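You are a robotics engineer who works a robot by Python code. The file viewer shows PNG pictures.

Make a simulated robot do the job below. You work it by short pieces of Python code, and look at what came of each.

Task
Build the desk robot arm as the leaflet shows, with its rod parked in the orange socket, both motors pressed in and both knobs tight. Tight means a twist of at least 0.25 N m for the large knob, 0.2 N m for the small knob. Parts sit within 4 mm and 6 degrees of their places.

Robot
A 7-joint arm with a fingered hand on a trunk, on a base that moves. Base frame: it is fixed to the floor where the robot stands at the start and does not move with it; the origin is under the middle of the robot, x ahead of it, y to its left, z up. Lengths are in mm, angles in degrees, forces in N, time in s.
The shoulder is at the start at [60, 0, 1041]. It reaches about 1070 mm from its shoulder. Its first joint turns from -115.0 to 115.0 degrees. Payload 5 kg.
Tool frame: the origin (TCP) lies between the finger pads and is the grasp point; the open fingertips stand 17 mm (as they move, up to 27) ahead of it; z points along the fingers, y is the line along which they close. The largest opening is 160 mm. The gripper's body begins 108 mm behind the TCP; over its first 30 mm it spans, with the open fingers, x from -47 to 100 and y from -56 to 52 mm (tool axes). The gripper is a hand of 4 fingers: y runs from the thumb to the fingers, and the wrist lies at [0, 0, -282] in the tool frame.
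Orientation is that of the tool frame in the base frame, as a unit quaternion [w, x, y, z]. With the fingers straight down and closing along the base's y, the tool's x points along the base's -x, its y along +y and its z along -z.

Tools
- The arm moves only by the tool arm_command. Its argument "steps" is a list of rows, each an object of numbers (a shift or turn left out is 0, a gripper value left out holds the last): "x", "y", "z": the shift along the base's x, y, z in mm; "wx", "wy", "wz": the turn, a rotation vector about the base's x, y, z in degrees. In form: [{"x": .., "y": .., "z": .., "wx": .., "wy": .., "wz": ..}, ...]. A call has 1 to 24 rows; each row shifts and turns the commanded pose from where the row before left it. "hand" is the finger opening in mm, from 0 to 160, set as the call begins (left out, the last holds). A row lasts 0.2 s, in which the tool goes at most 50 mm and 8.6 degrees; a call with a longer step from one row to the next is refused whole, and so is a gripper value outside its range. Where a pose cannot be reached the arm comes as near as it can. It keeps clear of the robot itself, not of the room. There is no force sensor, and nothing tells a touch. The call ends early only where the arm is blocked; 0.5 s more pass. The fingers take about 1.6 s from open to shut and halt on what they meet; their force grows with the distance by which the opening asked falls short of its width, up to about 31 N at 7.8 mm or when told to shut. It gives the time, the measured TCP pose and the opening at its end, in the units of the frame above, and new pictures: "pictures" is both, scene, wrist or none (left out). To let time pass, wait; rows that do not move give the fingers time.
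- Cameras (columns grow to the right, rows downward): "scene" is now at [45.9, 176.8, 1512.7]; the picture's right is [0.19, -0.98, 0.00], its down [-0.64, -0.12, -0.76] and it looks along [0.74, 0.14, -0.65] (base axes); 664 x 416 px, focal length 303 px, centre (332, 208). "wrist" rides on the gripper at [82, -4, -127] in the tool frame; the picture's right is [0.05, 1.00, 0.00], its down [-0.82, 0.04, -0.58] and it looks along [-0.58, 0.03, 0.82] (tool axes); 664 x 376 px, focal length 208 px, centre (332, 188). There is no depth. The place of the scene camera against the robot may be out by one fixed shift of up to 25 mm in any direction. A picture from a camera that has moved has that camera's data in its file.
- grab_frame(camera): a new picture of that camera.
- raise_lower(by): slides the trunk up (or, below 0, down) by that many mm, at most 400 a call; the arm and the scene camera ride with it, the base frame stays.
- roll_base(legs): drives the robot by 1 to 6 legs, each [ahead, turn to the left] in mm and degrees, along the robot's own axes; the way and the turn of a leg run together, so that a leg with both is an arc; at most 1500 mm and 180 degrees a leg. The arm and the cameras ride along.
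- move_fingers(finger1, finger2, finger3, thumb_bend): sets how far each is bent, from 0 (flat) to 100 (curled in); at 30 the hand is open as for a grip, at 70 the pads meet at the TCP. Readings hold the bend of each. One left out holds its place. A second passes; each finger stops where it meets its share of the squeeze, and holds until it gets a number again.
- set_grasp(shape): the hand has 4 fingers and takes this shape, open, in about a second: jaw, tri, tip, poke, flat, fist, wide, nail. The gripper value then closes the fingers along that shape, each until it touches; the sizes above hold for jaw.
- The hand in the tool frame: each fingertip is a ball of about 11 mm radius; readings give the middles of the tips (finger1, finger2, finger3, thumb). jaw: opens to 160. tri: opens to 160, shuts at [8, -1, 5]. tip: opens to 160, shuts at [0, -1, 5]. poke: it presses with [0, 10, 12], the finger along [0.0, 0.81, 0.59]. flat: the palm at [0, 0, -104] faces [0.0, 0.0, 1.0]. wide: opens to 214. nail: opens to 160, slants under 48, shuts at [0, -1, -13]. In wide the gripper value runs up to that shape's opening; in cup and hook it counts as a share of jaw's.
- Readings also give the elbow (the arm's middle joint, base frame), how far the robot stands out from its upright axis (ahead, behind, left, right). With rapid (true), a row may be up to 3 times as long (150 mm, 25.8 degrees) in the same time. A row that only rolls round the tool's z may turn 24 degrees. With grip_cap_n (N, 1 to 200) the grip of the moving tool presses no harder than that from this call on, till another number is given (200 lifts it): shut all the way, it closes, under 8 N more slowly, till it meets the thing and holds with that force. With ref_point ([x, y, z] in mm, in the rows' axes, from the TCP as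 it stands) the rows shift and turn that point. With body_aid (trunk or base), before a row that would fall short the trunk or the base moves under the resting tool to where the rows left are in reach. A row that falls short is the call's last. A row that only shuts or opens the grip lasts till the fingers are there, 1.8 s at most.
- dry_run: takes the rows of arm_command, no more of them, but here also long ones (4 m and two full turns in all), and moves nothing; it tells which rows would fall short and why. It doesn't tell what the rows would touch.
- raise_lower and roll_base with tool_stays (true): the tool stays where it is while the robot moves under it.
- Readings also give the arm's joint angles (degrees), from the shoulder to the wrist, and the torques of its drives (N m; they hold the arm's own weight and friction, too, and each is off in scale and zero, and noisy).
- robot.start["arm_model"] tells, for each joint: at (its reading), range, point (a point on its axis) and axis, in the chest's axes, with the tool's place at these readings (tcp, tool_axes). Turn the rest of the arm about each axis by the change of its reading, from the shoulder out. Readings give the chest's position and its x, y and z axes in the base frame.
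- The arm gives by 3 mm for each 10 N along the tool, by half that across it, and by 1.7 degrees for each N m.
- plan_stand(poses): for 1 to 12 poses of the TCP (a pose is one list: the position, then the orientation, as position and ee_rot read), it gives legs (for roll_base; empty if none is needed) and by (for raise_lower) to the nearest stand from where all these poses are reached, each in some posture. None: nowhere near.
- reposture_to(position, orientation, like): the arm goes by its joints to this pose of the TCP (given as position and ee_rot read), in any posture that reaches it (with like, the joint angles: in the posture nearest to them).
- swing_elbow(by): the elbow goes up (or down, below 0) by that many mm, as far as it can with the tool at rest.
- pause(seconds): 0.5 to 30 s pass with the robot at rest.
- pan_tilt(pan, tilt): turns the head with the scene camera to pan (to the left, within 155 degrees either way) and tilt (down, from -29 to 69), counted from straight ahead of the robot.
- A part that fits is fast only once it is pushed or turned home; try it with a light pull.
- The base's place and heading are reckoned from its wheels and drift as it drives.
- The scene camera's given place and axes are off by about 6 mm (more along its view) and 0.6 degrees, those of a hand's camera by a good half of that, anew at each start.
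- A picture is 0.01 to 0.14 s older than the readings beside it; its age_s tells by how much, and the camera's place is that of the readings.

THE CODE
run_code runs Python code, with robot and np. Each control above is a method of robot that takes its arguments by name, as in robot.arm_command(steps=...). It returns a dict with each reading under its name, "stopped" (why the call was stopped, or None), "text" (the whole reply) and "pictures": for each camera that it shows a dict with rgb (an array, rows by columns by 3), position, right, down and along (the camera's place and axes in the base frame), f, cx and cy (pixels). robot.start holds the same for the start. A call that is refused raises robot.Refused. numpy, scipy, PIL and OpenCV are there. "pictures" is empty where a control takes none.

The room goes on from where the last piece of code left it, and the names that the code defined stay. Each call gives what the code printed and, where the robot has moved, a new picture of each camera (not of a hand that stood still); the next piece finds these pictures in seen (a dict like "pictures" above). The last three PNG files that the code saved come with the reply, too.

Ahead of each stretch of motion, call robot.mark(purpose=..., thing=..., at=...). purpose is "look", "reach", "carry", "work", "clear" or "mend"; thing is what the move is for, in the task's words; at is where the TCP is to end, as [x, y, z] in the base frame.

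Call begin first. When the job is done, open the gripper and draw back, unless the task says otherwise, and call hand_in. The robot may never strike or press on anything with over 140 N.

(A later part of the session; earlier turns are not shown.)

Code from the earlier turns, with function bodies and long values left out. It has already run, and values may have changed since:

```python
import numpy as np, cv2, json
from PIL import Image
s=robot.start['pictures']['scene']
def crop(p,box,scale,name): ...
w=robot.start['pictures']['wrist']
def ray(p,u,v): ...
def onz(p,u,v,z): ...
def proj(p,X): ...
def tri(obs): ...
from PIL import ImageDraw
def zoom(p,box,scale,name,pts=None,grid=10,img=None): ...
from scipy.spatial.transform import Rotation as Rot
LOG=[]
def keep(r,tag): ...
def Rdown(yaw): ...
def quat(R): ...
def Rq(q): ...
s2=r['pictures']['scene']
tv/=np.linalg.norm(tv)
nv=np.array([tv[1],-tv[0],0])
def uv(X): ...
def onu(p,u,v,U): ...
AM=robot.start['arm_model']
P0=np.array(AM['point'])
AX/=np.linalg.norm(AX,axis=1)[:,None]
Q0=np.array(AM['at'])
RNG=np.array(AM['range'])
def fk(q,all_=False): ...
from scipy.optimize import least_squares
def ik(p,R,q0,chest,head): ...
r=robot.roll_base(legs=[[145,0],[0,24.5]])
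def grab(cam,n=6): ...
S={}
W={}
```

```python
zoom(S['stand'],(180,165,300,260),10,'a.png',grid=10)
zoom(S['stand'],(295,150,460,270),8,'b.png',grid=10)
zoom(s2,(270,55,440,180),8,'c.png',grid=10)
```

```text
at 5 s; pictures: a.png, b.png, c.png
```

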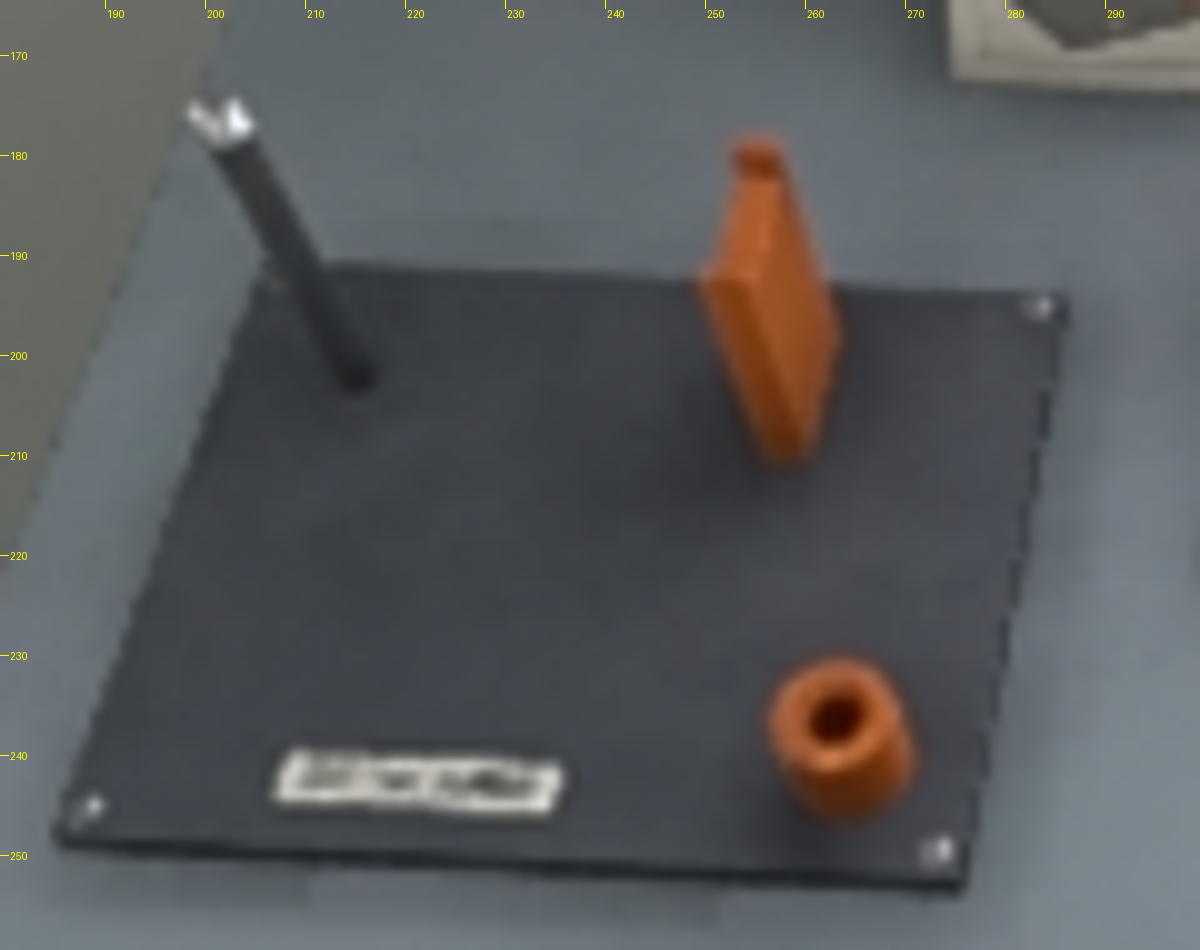

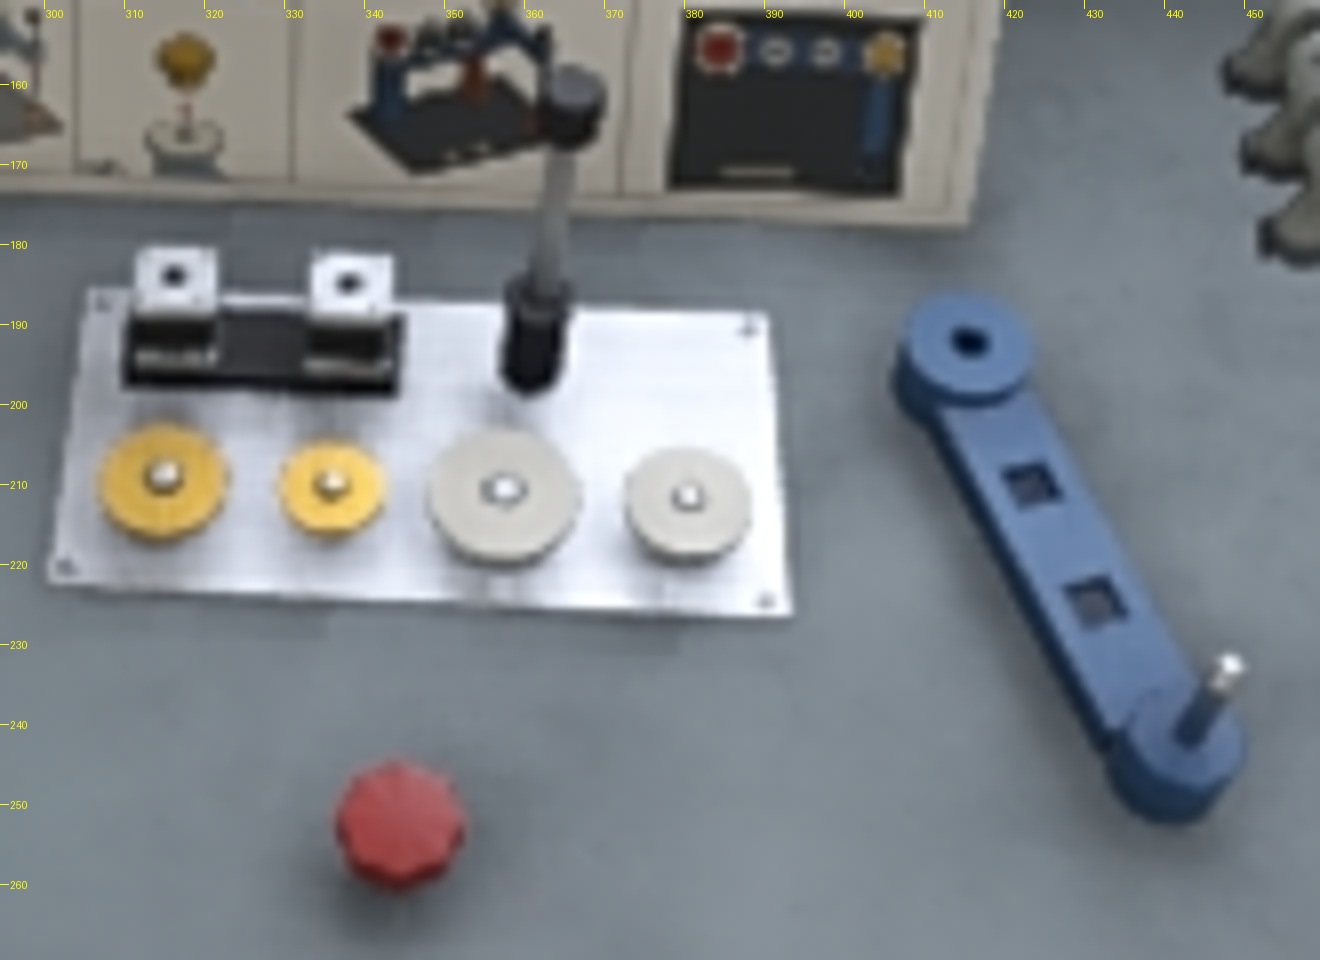

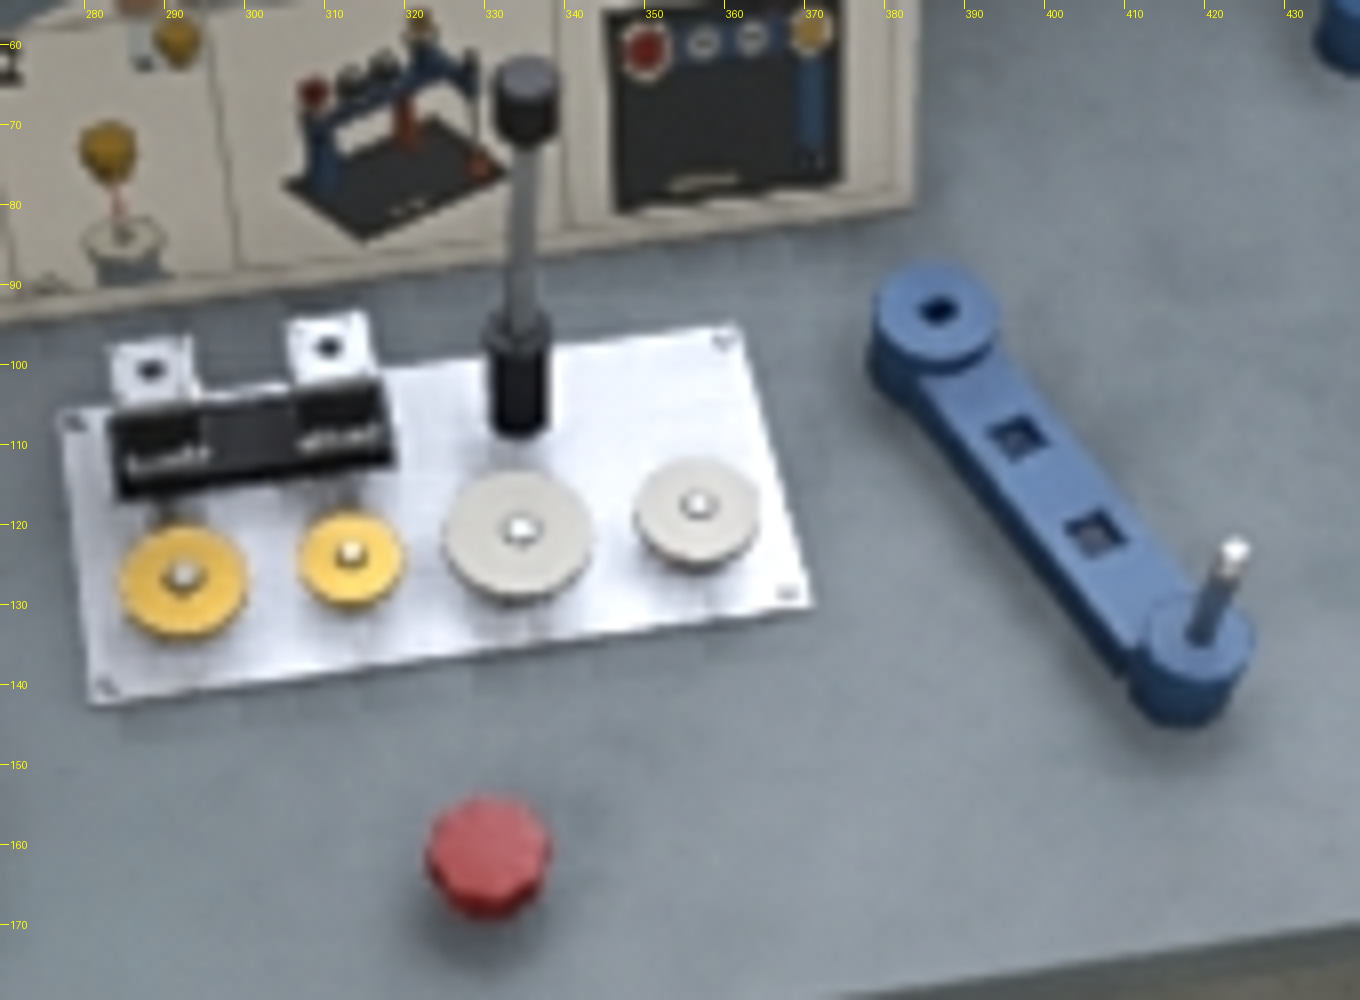

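```python
def zoom(p,box,scale,name,pts=None,grid=10,img=None,lines=None,gain=1.0,gamma=1.0,ret=False):
    rgb=p['rgb'] if img is None else img
    x0,y0,x1,y1=[int(round(b)) for b in box]
    rgb=255*(np.clip(np.asarray(rgb,float)*gain,0,255)/255)**gamma
    im=Image.fromarray(rgb.astype(np.uint8)).crop((x0,y0,x1,y1))
    im=im.resize((int(im.width*scale),int(im.height*scale)),Image.BICUBIC)
    d=ImageDraw.Draw(im)
    if grid:
        for x in range((x0//grid+1)*grid,x1,grid):
            X=(x-x0)*scale; d.line([X,0,X,8],fill=(255,255,0)); d.text((X+2,8),str(x),fill=(255,255,0))
        for y in range((y0//grid+1)*grid,y1,grid):
            Y=(y-y0)*scale; d.line([0,Y,8,Y],fill=(255,255,0)); d.text((10,Y-5),str(y),fill=(255,255,0))
    if pts is not None:
        for u,v in pts:
            X=(u-x0)*scale;Y=(v-y0)*scale
            d.ellipse([X-1.2,Y-1.2,X+1.2,Y+1.2],fill=(255,0,255))
    if lines is not None:
        for L in lines:
            d.line([((u-x0)*scale,(v-y0)*scale) for u,v in L],fill=(0,255,0))
    if ret: return im
    im.save(name)
PIC={'s2':s2,'w0':w,'Ss':S['stand'],'Ws':W['stand']}
KIND={'s2':('s',1),'w0':('w',1),'Ss':('s',0),'Ws':('w',0)}  # camera, taken before the drive
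OBS={}
def add(pic,x0,y0,sc,sig=0.35,**kw):
    for k,(X,Y) in kw.items(): OBS[(pic,k)]=(x0+X/sc,y0+Y/sc,sig)
add('s2',270,55,8,tBL=(77,423),tBR=(724,342),tFL=(106,689),tFR=(788,593),y1=(185,574),y2=(351,553),w1=(521,529),w2=(699,504),m1=(151,370),m2=(329,347),rod=(527,79),uh=(937,310),sq1=(1018,438),sq2=(1096,534),pin=(1235,550),red=(489,848),lBR=(914,207))
add('s2',370,0,6,ff=(402,155),fn=(434,323),col=(626,152),yk=(745,268),cBL=(463,579))
add('s2',160,90,8,post=(76,157),sock=(710,568),bBL=(138,318),bBR=(778,237),bFL=(120,756),bFR=(813,659))
add('Ss',180,165,10,post=(218,115),sock=(836,716),bBR=(1038,306),bFL=(88,808),bFR=(937,850),bBL=(272,280))
add('Ss',295,150,8,tBL=(103,304),tBR=(748,329),tFL=(65,568),tFR=(766,601),y1=(164,474),y2=(332,483),w1=(504,489),w2=(689,496),m1=(174,276),m2=(349,283),rod=(575,89),uh=(970,342),sq1=(1032,484),sq2=(1097,601),pin=(1231,665),red=(400,817),lBR=(968,227))
add('Ws',450,70,4,sig=.5,tFR=(137,76),tFL=(777,113),w2=(199,180),w1=(368,188),y2=(521,195),y1=(675,205),m2=(470,387),m1=(624,394),rod=(553,548),bBR=(772,328))
add('Ws',220,0,4,sig=.5,cBL=(347,524),uh=(797,618),sq1=(783,474),sq2=(776,332),pin=(828,120),fn=(293,840),ff=(271,1006),lBR=(711,737))
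add('w0',330,110,4,sig=.5,cBL=(370,446),tFR=(960,165),tBR=(901,367),w2=(1054,221),w1=(1240,174),pin=(757,216),fn=(370,644),col=(239,783),yk=(104,703))
def camR(p):
    M=np.array([p['right'],p['down'],p['along']]).T
    U,_,Vt=np.linalg.svd(M);return U@Vt
def corrected(p,kind,cal,dp=np.zeros(6)):
    c,old=kind
    R=camR(p);t=np.array(p['position'],float)
    k=cal[0:6] if c=='s' else cal[6:12]
    t=t+R@k[:3];R=R@Rot.from_rotvec(np.radians(k[3:])).as_matrix()
    if c=='s': t=t+Rot.from_euler('z',0 if old else 24.2,degrees=True).apply(cal[15:18])
    t=t+dp[:3];R=Rot.from_rotvec(np.radians(dp[3:])).as_matrix()@R
    if old:
        D=Rot.from_euler('z',cal[14],degrees=True).as_matrix();t=D@t+np.r_[cal[12:14],0];R=D@R
    q=dict(p);q.update(position=t,right=R[:,0],down=R[:,1],along=R[:,2])
    q['f']=p['f']*(1+(cal[18] if c=='s' else cal[19]))
    return q
CALSIG=np.array([4,4,7,.5,.5,.5, 2,2,3,.3,.3,.3, 6,6,.6, 12,12,12, .002,.002])
CAL=np.zeros(20);PT={};DP={}
def BA(extra=None,verbose=True):
    global CAL
    names=sorted({k for _,k in OBS if sum(1 for (_,kk) in OBS if kk==k)>=2});pics=sorted({p for p,_ in OBS})
    for n in names:
        if n not in PT: PT[n]=tri([(corrected(PIC[p],KIND[p],CAL),o[0],o[1]) for (p,k),o in OBS.items() if k==n])[0]
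    x0=np.r_[CAL,np.concatenate([DP.get(p,np.zeros(6)) for p in pics]),np.concatenate([PT[n] for n in names])]
    by={p:[(names.index(k),o) for (pp,k),o in OBS.items() if pp==p and k in names] for p in pics}
    idx={p:np.array([i for i,_ in by[p]]) for p in pics};ob={p:np.array([o for _,o in by[p]]) for p in pics}
    np_=len(pics)
    def f(x):
        cal=x[:20];dp=x[20:20+6*np_].reshape(-1,6);X=x[20+6*np_:].reshape(-1,3)
        res=[]
        for i,p in enumerate(pics):
            q=corrected(PIC[p],KIND[p],cal,dp[i]);res.append(((proj(q,X[idx[p]])-ob[p][:,:2])/ob[p][:,2:3]).ravel())
        res.append(cal/CALSIG);res.append((dp/np.array([.35,.35,.35,.05,.05,.05])).ravel())
        if extra: res.append(np.array(extra(dict(zip(names,X)),cal)))
        return np.concatenate(res)
    r=least_squares(f,x0,loss='soft_l1',f_scale=2,x_scale='jac')
    CAL=r.x[:20]
    for i,p in enumerate(pics): DP[p]=r.x[20+6*i:26+6*i]
    X=r.x[20+6*np_:].reshape(-1,3)
    C=np.linalg.inv(r.jac.T@r.jac);sd=np.sqrt(np.diag(C))
    for i,n in enumerate(names): PT[n]=X[i]
    if verbose:
        print('cal',np.round(CAL,3));print('sd',np.round(sd[:20],2))
        for p in pics:
            e=proj(cam(p),X[idx[p]])-ob[p][:,:2];print(p,len(e),'rms',np.round(np.sqrt((e**2).mean()),2),'max',names[idx[p][np.abs(e).max(1).argmax()]],np.round(np.abs(e).max(),1),np.round(DP[p],2))
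        for i,n in enumerate(names):
            if not n.startswith('_'): print(n,np.round(X[i],1),uv(X[i]),np.round(sd[20+6*np_+3*i:][:3],1))
def cam(p): return corrected(PIC[p],KIND[p],CAL,DP.get(p,np.zeros(6)))
def flat(P,cal):
    o=[]
    for grp in (['tBL','tBR','tFL','tFR'],['bBL','bBR','bFL','bFR'],['m1','m2'],['sq1','sq2']):
        g=[k for k in grp if k in P]
        o+=[(P[k][2]-P[g[0]][2])/0.2 for k in g[1:]]
    return o
BA(flat)
```

```text
cal [-2.895e+00  1.233e+00  6.749e+00  2.770e-01 -3.530e-01  1.590e-01
 -6.600e-02 -5.800e-02 -2.620e-01  1.090e-01 -5.600e-02 -2.860e-01
  9.280e-01  6.550e-01 -2.700e-02  3.290e+00  4.554e+00 -2.139e+00
  1.000e-03  0.000e+00]
sd [4.   3.32 5.27 0.26 0.25 0.23 1.98 1.97 2.96 0.21 0.21 0.23 3.05 3.18
 0.12 7.25 6.11 7.64 0.   0.  ]
Ss 23 rms 0.13 max bBL 0.4 [ 0.1   0.01 -0.07 -0.01 -0.03  0.  ]
Ws 18 rms 0.18 max w2 0.5 [-0.1  -0.02 -0.02 -0.01  0.    0.01]
s2 28 rms 0.13 max bBL 0.5 [-0.09  0.03  0.07  0.02  0.02 -0.  ]
w0 9 rms 0.33 max pin 1.1 [ 0.09 -0.03  0.02  0.   -0.   -0.  ]
bBL [409.9 721.7 814.7] [671.8 487.3 814.7] [ 4.7 11.4  6.2]
bBR [497.5 526.3 814.7] [670.7 273.2 814.7] [3.6 8.2 6.2]
bFL [258.5 650.8 814.7] [504.7 485.5 814.7] [ 6.  10.2  6.2]
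bFR [344.8 457.5 814.7] [503.2 273.8 814.7] [4.6 7.2 6.2]
cBL [716.8  36.8 807.2] [ 667.8 -263.2  807.2] [3.7 2.4 6.3]
col [948.1   4.  868.1] [ 864.7 -388.8  868.1] [7.6 2.9 5.9]
ff [971.6 105.2 832.9] [ 928.  -306.4  832.9] [9.6 3.2 7.7]
fn [860.4  73.7 826.6] [ 813.7 -289.   826.6] [5.9 2.7 6.3]
lBR [730.5 221.8 808.2] [ 756.8 -100.4  808.2] [4.  3.9 6.3]
m1 [547.7 447.6 852.5] [683.8 180.8 852.5] [3.2 7.  5.6]
m2 [571.9 394.1 852.6] [683.7 122.1 852.6] [3.1 6.2 5.5]
pin [547.2  96.2 869.6] [ 538.  -138.9  869.6] [2.5 2.5 5.2]
post [390.8 673.2 926.8] [634.4 451.1 926.8] [ 6.7 12.6  9.1]
red [415.6 297.9 822.8] [501.6  99.2 822.8] [ 6.2  5.1 10.8]
rod [599.8 333.7 947.5] [684.1  55.5 947.5] [2.8 5.3 4.3]
sock [357.2 491.3 834.2] [528.5 299.4 834.2] [ 6.1  8.8 10.4]
sq1 [622.4 166.8 819.6] [ 635.6 -105.8  819.6] [2.9 3.2 5.9]
sq2 [587.7 134.4 819.6] [ 590.6 -120.9  819.6] [2.7 2.8 5.9]
tBL [557.3 484.4 807.3] [707.8 210.3 807.3] [3.5 7.6 6.1]
tBR [650.9 275.3 807.3] [706.5 -18.8 807.3] [3.4 4.6 6.1]
tFL [453.4 438.9 807.3] [594.4 211.9 807.3] [3.6 6.9 6.1]
tFR [548.3 229.5 807.3] [594.2 -18.  807.3] [2.8 3.9 6.1]
uh [662.  203.5 829.2] [686.9 -88.8 829.2] [3.2 3.6 5.9]
w1 [538.8 320.  823.6] [623.   68.3 823.6] [2.9 5.1 5.9]
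w2 [563.9 265.2 823.2] [623.1   8.1 823.2] [2.8 4.4 5.9]
y1 [492.5 422.1 823.8] [623.  180.5 823.8] [3.3 6.6 5.9]
y2 [515.3 371.7 822.7] [622.9 125.1 822.7] [3.1 5.9 5.9]
yk [948.4 -75.5 819.6] [ 832.2 -461.2  819.6] [8.3 3.4 6.9]
at 5 s; pictures: none, as the robot has not moved
```

```python
zoom(S['stand'],(430,0,640,200),6,'a.png',grid=10,gamma=0.8)
zoom(s,(215,70,275,135),10,'b.png',grid=10)
zoom(S['stand'],(280,0,340,40),10,'c.png',grid=10)
```

```text
at 5 s; pictures: a.png, b.png, c.png
```

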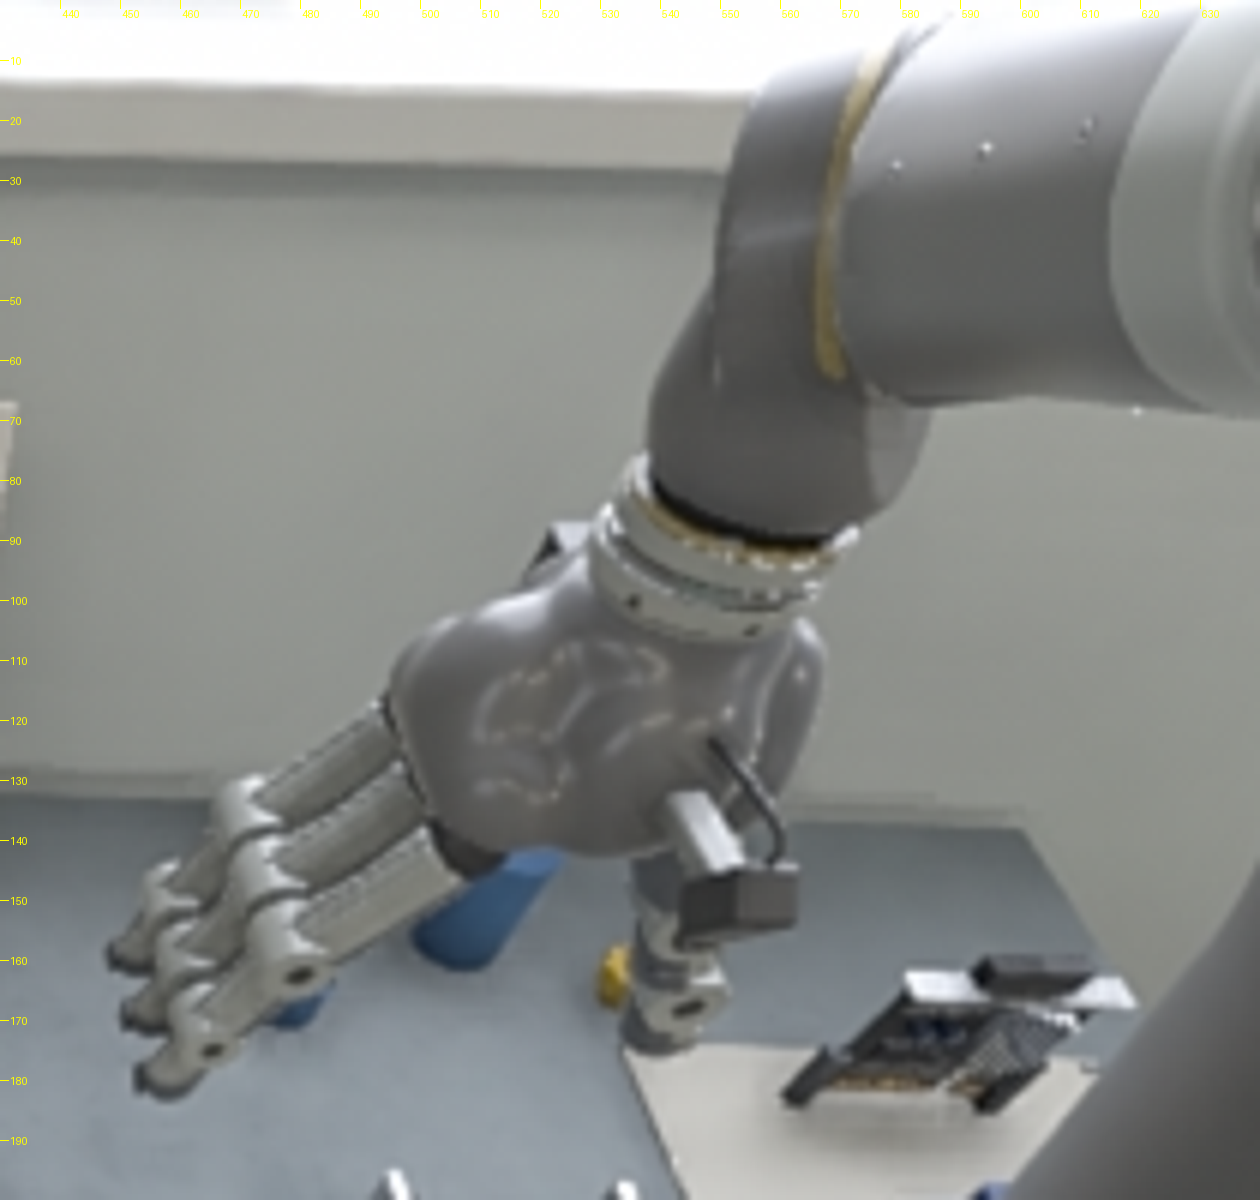

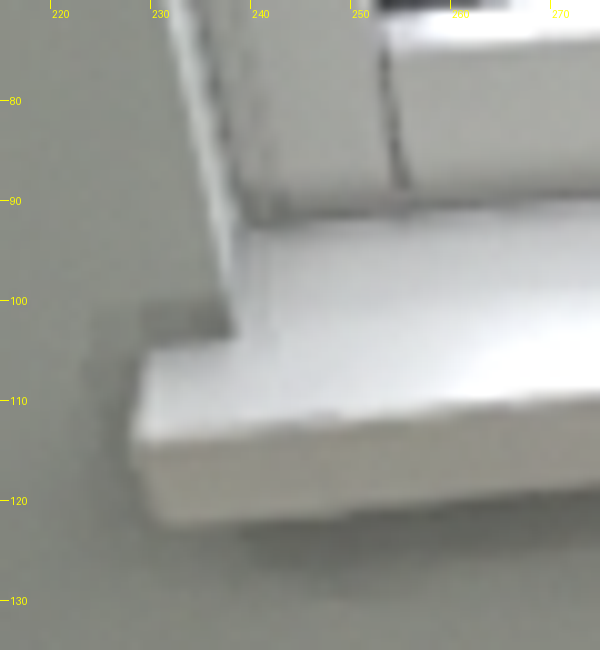

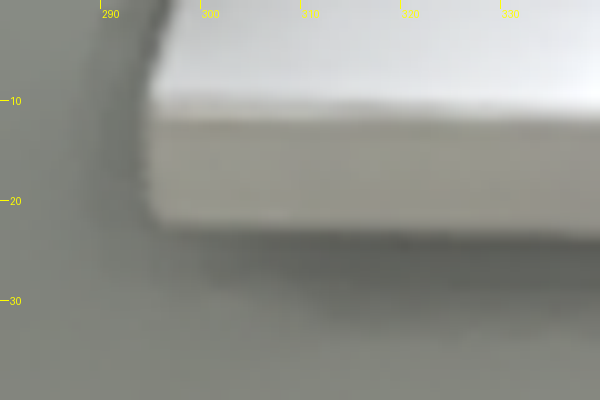

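```python
s0c=corrected(s,('s',1),CAL)
X,e=tri([(s0c,230.5,122.6),(cam('Ss'),295.3,22.6)]);print(uv(X),e)
X,e=tri([(s0c,228,113.5),(cam('Ss'),294.3,11)]);print(uv(X),e)
print('table back',uv(onz(cam('Ss'),500,135,804)),uv(onz(cam('Ws'),340,251,804)))
print('leaflet top',[ (uv(X),e) for X,e in [tri([(s0c,210.5,158),(cam('Ss'),268.8,62)]),tri([(s0c,353,140.7),(cam('Ss'),432.5,66.8)])]])
print('leaflet BL',uv(onz(cam('Ss'),274.6,172.4,806)))
print('sill via wall',[uv(onu(cam('Ss'),295.3,22.6,U)) for U in (940,960,980)])
print('board',uv(onz(cam('Ss'),533.5,174,806)),uv(onz(cam('Ss'),562,183,806)))
X,e=tri([(cam('s2'),534.5,37),(cam('Ss'),580.5,163)]);print('board top',uv(X),e)
X,e=tri([(cam('s2'),461.8,82.5),(cam('Ws'),288.5,141)]);print('cage top',uv(X),e)
```

```text
[ 886.   229.4 1170.5] [array([0.2, 1.1]), array([-0. , -1.5])]
[ 907.2  232.6 1185.5] [array([0.2, 1.3]), array([-0. , -1.7])]
table back [ 960.2 -395.6  804. ] [ 955.9 -190.3  804. ]
leaflet top [(array([ 830.1,  289.9, 1109.8]), [array([0.2, 0.9]), array([-0.1, -1.1])]), (array([ 828.2,  -78.7, 1109.2]), [array([0.4, 1.2]), array([-0.1, -1.7])])]
leaflet BL [763.  314.7 806. ]
sill via wall [array([ 940. ,  238.7, 1144. ]), array([ 960. ,  242. , 1135.3]), array([ 980. ,  245.4, 1126.7])]
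board [ 791.3 -446.9  806. ] [ 760.1 -516.9  806. ]
board top [ 743.5 -497.3  904.9] [array([0.2, 0. ]), array([-0.2, -0. ])]
cage top [ 662.6 -282.3  859.7] [array([-0.1, -0. ]), array([-0.1, -0.1])]
at 5 s; pictures: none, as the robot has not moved
```

```python
robot.mark(purpose='reach',thing='blue column',at=[948,4,855])
r=robot.set_grasp(shape='tip'); keep(r,'tip'); print(r['text'])
```

```text
time_s: 6.1
position: [670.7, 56.2, 994.3]
ee_rot: [0.0, -0.209, 0.978, 0.0]
opening: 159.9
shape: tip
bend: [2.0, 30.0, 2.0, 27.0]
fingertips: [[30.6, 122.4, -13.1], [-0.3, 90.2, 6.1], [-29.9, 122.7, -13.1], [0.4, -93.0, 4.2]]
joint angles: [24.2, 9.5, 4.3, 107.0, -21.7, 74.9, -130.6]
joint torques: [0.1, -17.78, -0.54, -10.47, 0.11, 0.06, 0.08]
elbow: [304.3, 26.9, 1414.5]
trunk travel left (down, up): [-650.0, 340.0]
robot x, y, heading: [142.1, -2.7, 24.2]
stands out: [569.0, 302.0, 345.0, 345.0]
chest position: [143.1, -0.4, 1040.2]
chest axes: [[0.9128, 0.4084, -0.0001], [-0.4084, 0.9128, 0.0], [0.0001, 0.0, 1.0]]
head pan, tilt: [3.1, 55.1]
at 6 s; pictures: scene, wrist
```

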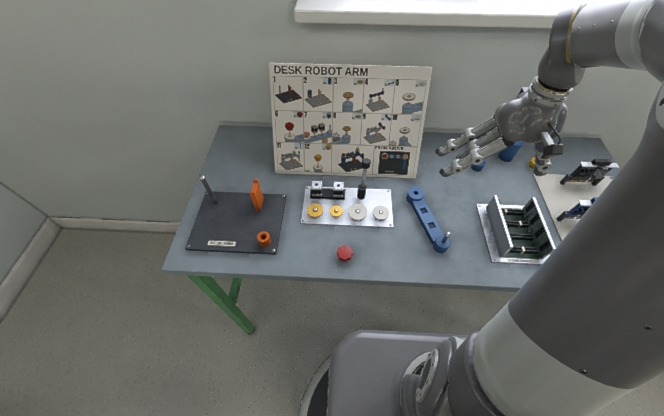

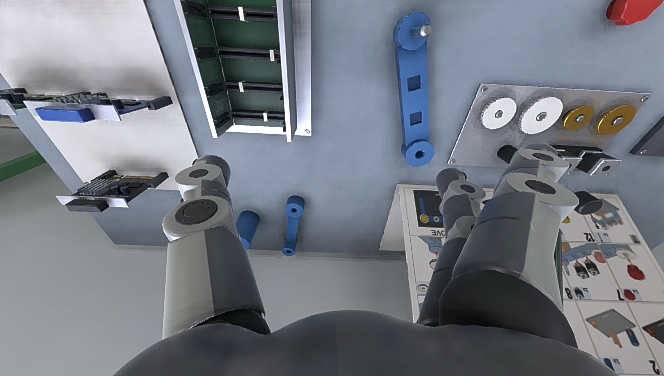

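```python
from scipy.interpolate import PchipInterpolator
from scipy.spatial.transform import Slerp
Zv=np.array([0,0,1.])
def B(u,v,z): return nv*u+tv*v+Zv*z
YT=np.degrees(np.arctan2(nv[1],nv[0]))
def RT(yaw=0,tilt=0,roll=0):
    # yaw from table normal; tilt>0: wrist leans to the camera side; roll about tool x
    return Rdown(YT+yaw)*Rot.from_euler('y',-tilt,degrees=True)*Rot.from_euler('x',roll,degrees=True)
print(RT(0,10).apply([0,0,-282])@nv)
CMD={'p':np.array([670.65,56.4,994.3]),'R':Rdown(24.15)}
LAST={'r':r}
def rows_for(way,vmax=40,wmax=7.5,smooth=True,nmin=1):
    # way: list of (p,R); one flowing path from the commanded pose
    ps=[CMD['p']]+[np.array(p,float) for p,_ in way];Rs=[CMD['R']]
    for _,R in way: Rs.append(Rs[-1] if R is None else R)
    c=[0]
    for i in range(len(ps)-1):
        c.append(c[-1]+max(np.linalg.norm(ps[i+1]-ps[i])/vmax,np.degrees((Rs[i+1]*Rs[i].inv()).magnitude())/wmax,1e-3))
    c=np.array(c);sl=Slerp(c,Rot.concatenate(Rs))
    ip=PchipInterpolator(c,np.array(ps)) if (smooth and len(ps)>2) else (lambda t:np.stack([np.interp(t,c,np.array(ps)[:,k]) for k in range(3)],1))
    n=max(int(np.ceil(c[-1]))+(1 if c[-1]>1.5 else 0),nmin)
    while True:
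        wt=np.ones(n)
        if n>=3: wt[0]=wt[-1]=0.5
        t=np.clip(np.r_[0,np.cumsum(wt)]/wt.sum()*c[-1],0,c[-1])
        P=ip(t);R=sl(t);dP=np.diff(P,axis=0);dR=[np.degrees((R[i+1]*R[i].inv()).as_rotvec()) for i in range(n)]
        if np.linalg.norm(dP,axis=1).max()<49 and np.linalg.norm(dR,axis=1).max()<8.5: break
        n+=1
    return [dict(x=float(a[0]),y=float(a[1]),z=float(a[2]),wx=float(b[0]),wy=float(b[1]),wz=float(b[2])) for a,b in zip(dP,dR)],ps[-1],Rs[-1]
def show(r):
    p=np.array(r['position']);R=Rq(r['ee_rot'])
    print('t',r['time_s'],'uvz',uv(p),'err',np.round(uv(p)-uv(CMD['p']),1),'rot err',np.round(np.degrees((R*CMD['R'].inv()).as_rotvec()),2),'open',r['opening'],'stopped',r['stopped'])
    print('  q',r['joint angles'],'tau',r['joint torques'],'chest z',r['chest position'][2]);print('  tips',r['fingertips'],r['bend'])
def send(rows,tag='',quiet=False,**kw):
    for i in range(0,len(rows),24):
        part=rows[i:i+24]
        r=robot.arm_command(steps=part,**kw)
        for d in part:
            CMD['p']=CMD['p']+np.array([d.get(k,0) for k in 'xyz'])
            CMD['R']=Rot.from_rotvec(np.radians([d.get(k,0) for k in ('wx','wy','wz')]))*CMD['R']
        r['cmd']=(CMD['p'].copy(),CMD['R']);keep(r,tag);LAST['r']=r
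        if r['stopped']:
            print('STOPPED',r['text']);break
    if not quiet: show(r)
    return r
def go(way,tag='',vmax=40,wmax=7.5,smooth=True,nmin=1,**kw):
    rows,p,R=rows_for(way,vmax,wmax,smooth,nmin);return send(rows,tag,**kw)
def dry(way,**kw):
    rows,p,R=rows_for(way,**kw);print(len(rows),robot.dry_run(steps=rows[:24])['text'])
TOOL={}
def snap(name,scene=True,n=6):
    PIC['W'+name]=grab('wrist',n);KIND['W'+name]=('w',0);TOOL[name]=dict(p=np.array(LAST['r']['position']),R=Rq(LAST['r']['ee_rot']),cp=CMD['p'].copy(),cR=CMD['R'],tips=np.array(LAST['r']['fingertips']))
    if scene: PIC['S'+name]=grab('scene',n);KIND['S'+name]=('s',0)
dry([(B(835,-389,940),RT(0,10)),(B(865,-389,853),RT(0,10))])
go([(B(835,-389,940),RT(0,10))],'pre col',hand=75)
snap('1')
```

```text
-48.96878610207436
12 every row is in reach
fingertips at the last pose, as now bent (base frame): [[868.0, 103.0, 861.0], [911.0, 86.0, 847.0], [922.0, 127.0, 871.0], [987.0, -80.0, 849.0]]
t 8.3 uvz [ 834.3 -390.1  938. ] err [-0.7 -1.1 -2. ] rot err [ 0.03  0.26 -0.22] open 72.8 stopped None
  q [30.7, 43.3, 3.7, 64.1, -18.9, 75.7, -140.4] tau [0.54, -30.8, 0.34, -11.23, 0.32, -0.22, 0.18] chest z 1040.2
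  tips [[30.3, 121.3, -12.8], [0.0, 46.2, 6.7], [-30.0, 121.8, -11.7], [-0.2, -50.3, 4.1]] [3.0, 52.0, 3.0, 51.0]
at 8 s; pictures: scene, wrist
```

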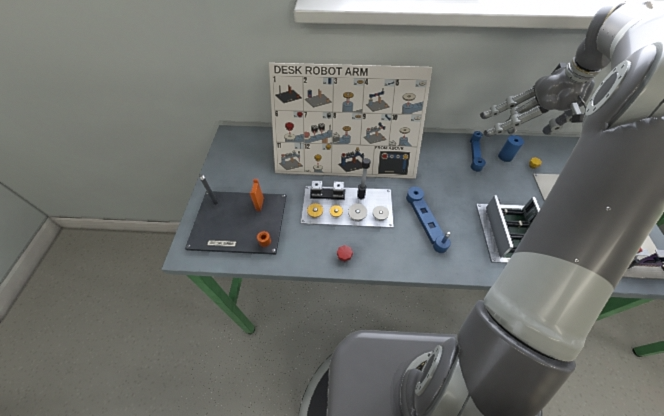

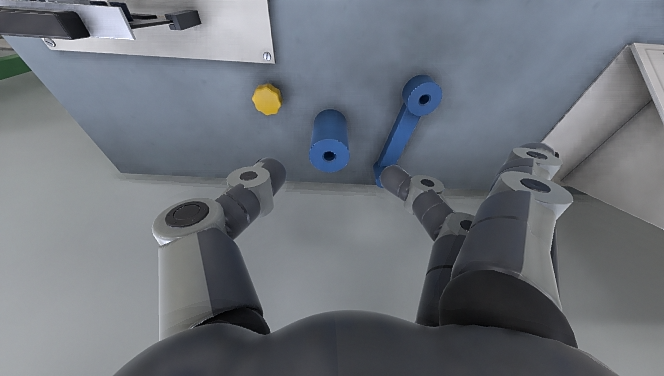

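```python
zoom(PIC['W1'],(240,40,460,210),6,'a.png',grid=10,pts=proj(corrected(PIC['W1'],('w',0),CAL),[PT[k] for k in ('col','yk','fn','ff')]))
zoom(PIC['S1'],(460,110,570,190),10,'b.png',grid=10,pts=proj(corrected(PIC['S1'],('s',0),CAL,DP['Ss']),[PT[k] for k in ('col','yk','fn','ff')]))
print({k:v for k,v in PIC['S1'].items() if k!='rgb'})
print({k:v for k,v in PIC['W1'].items() if k!='rgb'})
for nm,p,rr in (('0',w,robot.start),('s',PIC['Ws'],LOG[3]),('1',PIC['W1'],LAST['r'])):
    R=Rq(rr['ee_rot']);print(nm,np.round(R.inv().apply(p['position']-np.array(rr['position'])),2),np.round(R.inv().as_matrix()@camR(p),4).T.ravel())
```

```text
{'position': array([ 105. ,  159.7, 1488. ]), 'right': array([ 0.4578, -0.889 ,  0.    ]), 'down': array([-0.7292, -0.3755, -0.5721]), 'along': array([ 0.5086,  0.2619, -0.8202]), 'f': 303.0, 'cx': 332.0, 'cy': 208.0, 'age_s': 0.035, 'sd': 1.1001424477882455}
{'position': array([ 828.3,  -55.2, 1051.6]), 'right': array([-0.4552,  0.8903, -0.0069]), 'down': array([0.629 , 0.3271, 0.7052]), 'along': array([ 0.6302,  0.3166, -0.709 ]), 'f': 208.3, 'cx': 332.0, 'cy': 188.0, 'age_s': 0.035, 'sd': 2.7645840768579757}
0 [  81.96   -3.54 -127.74] [ 4.930e-02  9.988e-01  2.000e-04 -8.151e-01  4.030e-02 -5.779e-01
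 -5.772e-01  2.830e-02  8.161e-01]
s [  81.78   -3.26 -127.2 ] [ 5.390e-02  9.985e-01  7.000e-04 -8.157e-01  4.440e-02 -5.768e-01
 -5.760e-01  3.050e-02  8.169e-01]
1 [  82.3    -3.13 -129.45] [ 5.050e-02  9.987e-01  7.000e-04 -8.173e-01  4.170e-02 -5.748e-01
 -5.741e-01  2.840e-02  8.183e-01]
at 8 s; pictures: a.png, b.png
```

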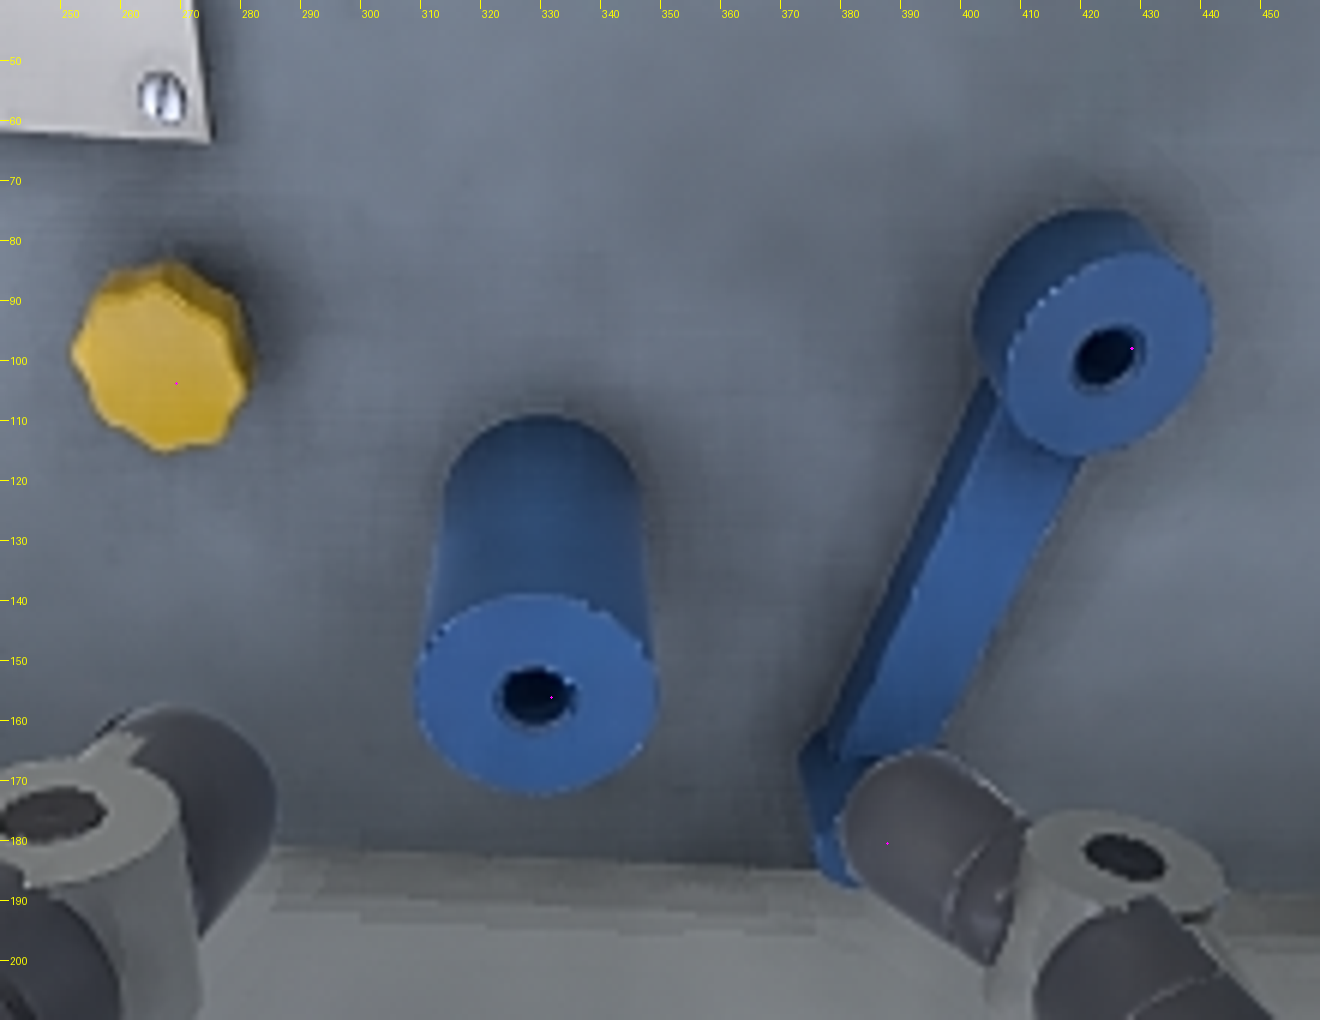

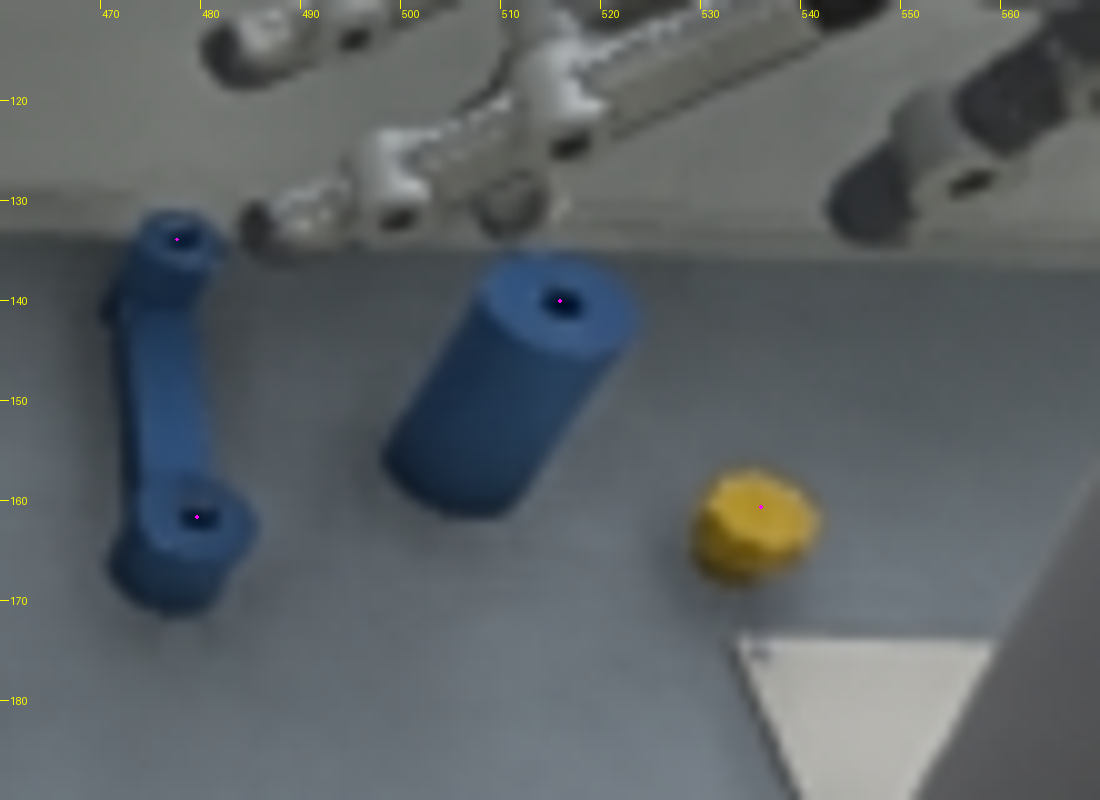

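```python
from scipy.ndimage import map_coordinates, gaussian_filter1d
def samp(p,U,V):
    return np.stack([map_coordinates(p['rgb'][:,:,c].astype(np.float32),[V-.5,U-.5],order=1,mode='nearest') for c in range(3)],-1)
def edge_search(p,pts,nrm,rng=2.5,feat=None,sign=0):
    sS=np.arange(-rng-1,rng+1.001,0.125)
    I=samp(p,pts[:,0:1]+nrm[:,0:1]*sS,pts[:,1:2]+nrm[:,1:2]*sS)
    if feat is not None: I=feat(I)[...,None]
    G=gaussian_filter1d(I,4,axis=1,order=1,mode='nearest')*8
    g=np.linalg.norm(G,axis=2) if sign==0 else sign*G.mean(2)
    g[:,:8]=0;g[:,-8:]=0
    k=g.argmax(1);return sS[k],g[np.arange(len(k)),k]
def basis(n):
    n=np.array(n,float);n/=np.linalg.norm(n);a=nv-n*(nv@n);a/=np.linalg.norm(a);return a,np.cross(n,a),n
def circ(C,rad,ang,n=Zv):
    a,b,_=basis(n);t=np.radians(ang);return np.array(C)+rad*(np.outer(np.cos(t),a)+np.outer(np.sin(t),b))
def onplane(p,uvs,C,n):
    out=[]
    for u,v in uvs:
        o,d=ray(p,u,v);out.append(o+d*((np.array(C)-o)@n)/(d@n))
    return np.array(out)
def fitcirc(p,C,rad,arcs=((0,360),),n=Zv,rng=2.5,feat=None,sign=0,fixr=False,gmin=2,it=3):
    # angles from +u toward +v; returns centre on the plane through C, radius, rms px, edge points
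    ang=np.concatenate([np.arange(a,b,3.) for a,b in arcs]);C=np.array(C,float);a,b,n=basis(n)
    for k in range(it):
        P=proj(p,circ(C,rad,ang,n));T=proj(p,circ(C,rad,ang+1,n))-P;T/=np.linalg.norm(T,axis=1)[:,None]
        N=np.c_[T[:,1],-T[:,0]];N*=np.sign(((proj(p,circ(C,rad+.5,ang,n))-P)*N).sum(1))[:,None]
        d,g=edge_search(p,P,N,rng if k==0 else min(rng,1.5),feat,sign);ok=g>gmin;E=(P+N*d[:,None])[ok]
        def f(x):
            return ((proj(p,circ(C+a*x[0]+b*x[1],rad+(0 if fixr else x[2]),ang[ok],n))-E)*N[ok]).sum(1)
        rr=least_squares(f,np.zeros(3),loss='cauchy',f_scale=0.25)
        C=C+a*rr.x[0]+b*rr.x[1];rad=rad+(0 if fixr else rr.x[2])
    return C,rad,float(np.median(np.abs(rr.fun))*1.48),E
def obs_c(pic,name,C,sig=0.2):
    u,v=proj(cam(pic),C)[0];OBS[(pic,name)]=(u,v,sig)
blue=lambda I:I[...,2]-I[...,0]
p=cam('W1');allE=[]
for nm,(u,v),z,rad in (('col',(329.3,155.8),868,20),('fn',(424.8,99.2),827,17),('yk',(266.5,100.8),822,15)):
    C,rd,rms,E=fitcirc(p,onz(p,u,v,z),rad);print(nm,uv(C),round(rd,2),round(rms,2),proj(p,C));obs_c('W1',nm,C,.2 if nm!='yk' else .4);allE+=list(E)
    if nm!='yk':
        C,rd,rms,E=fitcirc(p,C,5.5,sign=1);print('  hole',uv(C),round(rd,2),round(rms,2));allE+=list(E)
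zoom(p,(240,40,460,210),6,'a.png',pts=allE)
add('W1',240,40,6,sig=.3,dS=(163,99),dC=(211,143))
add('Ss',460,110,10,sig=.3,ff=(183,239),fn=(200,517),col=(562,302),yk=(762,512),dS=(760,651),dC=(733,637))
add('s2',370,0,6,dS=(751,354),dC=(734,348))
BA(flat)
```

```text
col [ 865.6 -391.7  868. ] 22.03 0.28 [[329.20045885 156.74221788]]
  hole [ 864.8 -391.5  868. ] 6.1 0.19
fn [ 815.7 -292.8  827. ] 17.71 0.2 [[424.60177579  99.94051316]]
  hole [ 815.3 -293.5  827. ] 5.05 0.18
yk [ 829.1 -463.3  822. ] 14.78 0.65 [[266.63517348 102.00265497]]
cal [-5.4390e+00  9.3400e-01  8.6410e+00  2.8500e-01 -2.4000e-02  3.5200e-01
 -3.6300e-01 -5.4500e-01 -2.7200e-01 -6.9000e-02 -1.5900e-01 -1.3600e-01
 -2.3020e+00 -4.4200e-01 -1.0000e-01 -2.3500e+00  1.1029e+01  4.8050e+00
  1.0000e-03 -0.0000e+00]
sd [4.56 3.27 5.46 0.21 0.19 0.16 1.98 1.97 2.83 0.15 0.17 0.17 1.67 2.14
 0.09 5.17 5.16 6.78 0.   0.  ]
Ss 29 rms 0.14 max dS 0.4 [ 0.14  0.01 -0.06 -0.03 -0.04 -0.  ]
W1 5 rms 0.07 max dS 0.2 [-0.03  0.13 -0.1   0.01  0.    0.01]
Ws 18 rms 0.19 max w2 0.5 [-0.1  -0.14  0.1  -0.01  0.   -0.01]
s2 30 rms 0.14 max bBL 0.5 [-0.14  0.06  0.06  0.04  0.03 -0.01]
w0 9 rms 0.37 max pin 1.2 [ 0.13 -0.06 -0.01 -0.01 -0.01 -0.  ]
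bBL [410.5 731.3 810.9] [676.4 495.8 810.9] [3.6 6.3 3.8]
bBR [498.4 533.4 810.9] [674.5 279.2 810.9] [3.1 4.6 3.8]
bFL [256.9 660.6 810.9] [507.3 495.1 810.9] [4.1 5.7 3.8]
bFR [343.2 464.7 810.9] [504.8 280.9 810.9] [3.5 4.2 3.8]
cBL [718.7  36.1 804. ] [ 669.2 -264.6  804. ] [2.9 2.4 3.9]
col [950.7   1.5 867.6] [ 866.1 -392.1  867.6] [2.9 2.4 3.3]
dC [912.6 -83.2 801.8] [ 796.4 -453.5  801.8] [2.8 2.3 3.6]
dS [909.8 -92.3 801.9] [ 790.  -460.6  801.9] [2.8 2.3 3.6]
ff [972.6 103.5 834. ] [ 928.2 -308.3  834. ] [5.8 2.7 4.9]
fn [864.9  72.8 823.9] [ 817.5 -291.7  823.9] [2.6 2.4 3.2]
lBR [733.2 223.4 805. ] [ 759.9 -100.1  805. ] [3.  2.9 4. ]
m1 [549.  453.6 849.2] [687.5 185.7 849.2] [2.8 4.1 3.6]
m2 [573.3 399.3 849.2] [687.2 126.2 849.2] [2.7 3.7 3.6]
pin [547.2  97.2 866.3] [ 538.4 -138.   866.3] [2.5 2.4 3.5]
post [390.4 682.1 925.1] [637.7 459.4 925.1] [5.9 9.2 8.6]
red [413.9 302.5 819.7] [502.  104.1 819.7] [5.9 3.6 9.8]
rod [601.2 338.1 945.3] [687.3  58.9 945.3] [2.5 3.4 3.1]
sock [355.7 498.6 831.3] [530.1 306.7 831.3] [5.4 6.1 9.5]
sq1 [623.7 168.3 815.8] [ 637.5 -104.9  815.8] [2.6 2.6 3.8]
sq2 [588.5 135.6 815.8] [ 591.9 -120.1  815.8] [2.6 2.5 3.8]
tBL [559.1 490.7 803.2] [712.  215.4 803.2] [3.1 4.4 3.7]
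tBR [653.2 278.3 803.2] [709.8 -17.  803.2] [2.8 3.2 3.7]
tFL [453.5 445.1 803.2] [597.1 217.5 803.2] [3.1 4.1 3.7]
tFR [549.  232.4 803.2] [595.9 -15.6 803.2] [2.7 2.8 3.7]
uh [663.9 205.3 825.8] [689.4 -87.9 825.8] [2.7 2.8 3.8]
w1 [539.7 324.3 819.6] [625.5  71.8 819.6] [2.7 3.4 3.7]
w2 [564.9 268.6 819.3] [625.4  10.7 819.3] [2.7 3.1 3.7]
y1 [493.  428.1 819.8] [626.  185.6 819.8] [2.9 3.9 3.7]
y2 [515.9 376.8 818.7] [625.6 129.5 818.7] [2.8 3.6 3.7]
yk [947.8 -78.9 819.9] [ 830.2 -464.1  819.9] [3.  2.3 3.6]
at 8 s; pictures: a.png
```

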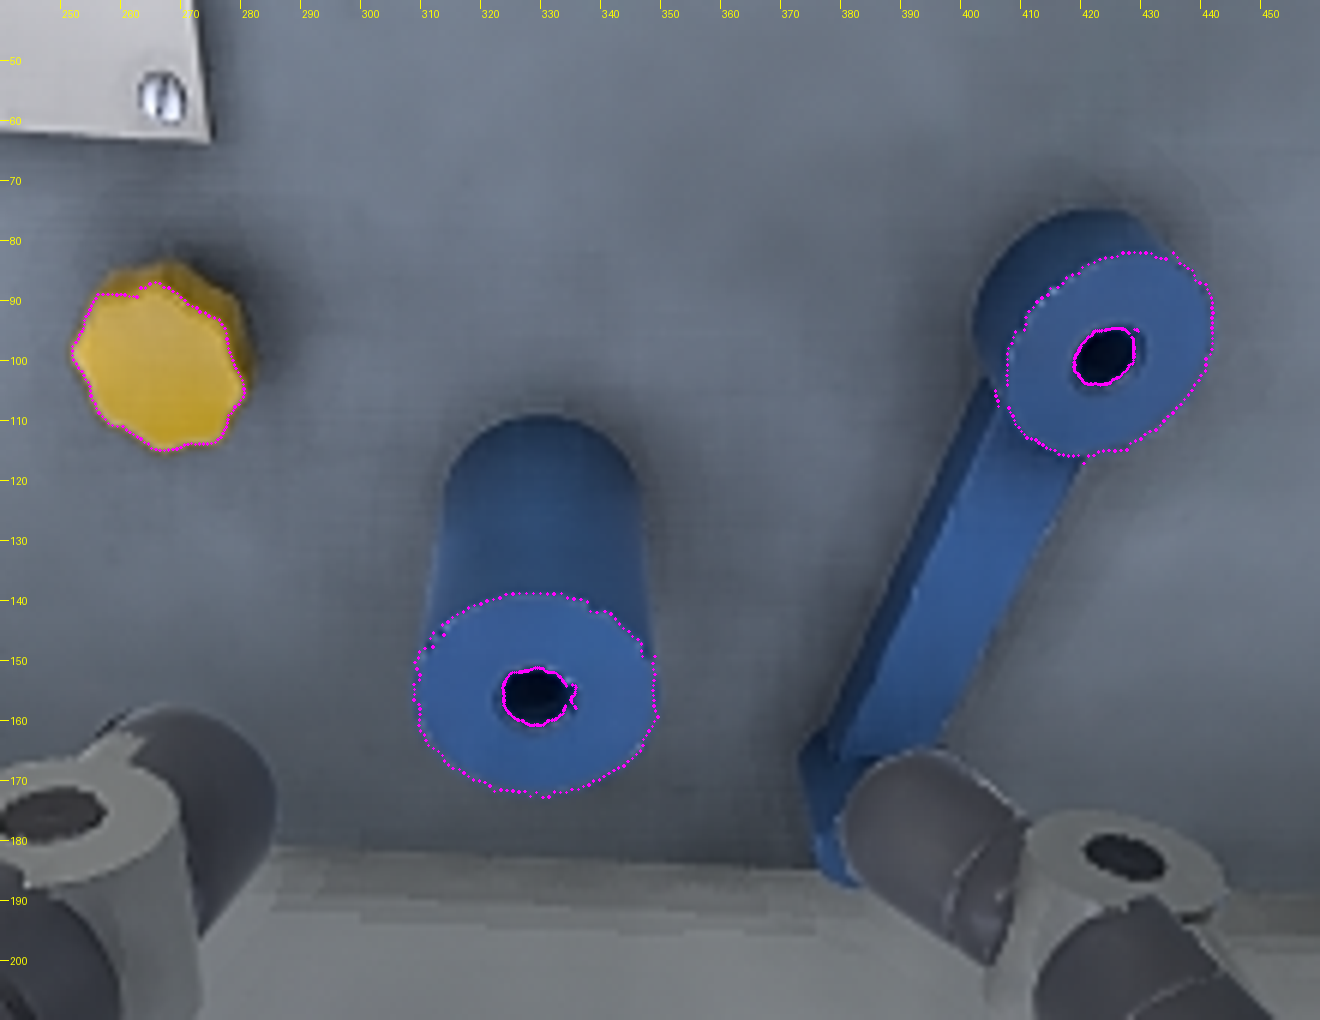

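```python
def sphere_outline(p,C,rad,n=60):
    o=np.array(p['position']);d=np.array(C)-o;L=np.linalg.norm(d);d/=L
    a=np.cross(d,[0.3,0.2,1]);a/=np.linalg.norm(a);b=np.cross(d,a);t=np.linspace(0,2*np.pi,n)
    rr=rad*np.sqrt(1-(rad/L)**2);c=o+d*(L-rad**2/L)
    return proj(p,c+rr*(np.outer(np.cos(t),a)+np.outer(np.sin(t),b)))
# nominal camera in the tool frame
CT=np.array([82.0,-3.6,-127.3])
CR=np.array([[0.051,0.9987,0.0005],[-0.816,0.042,-0.5765],[-0.576,0.029,0.817]]).T
U_,_,V_=np.linalg.svd(CR);CR=U_@V_
def toolcam(p,cal=None):
    q=dict(p);q.update(position=CT,right=CR[:,0],down=CR[:,1],along=CR[:,2]);return corrected(q,('w',0),CAL if cal is None else cal)
q=toolcam(PIC['W1'],np.zeros(20))
zoom(q,(210,130,460,230),5,'a.png',lines=[sphere_outline(q,t,11) for t in TOOL['1']['tips']],gamma=.8)
```

```text
at 8 s; pictures: a.png
```

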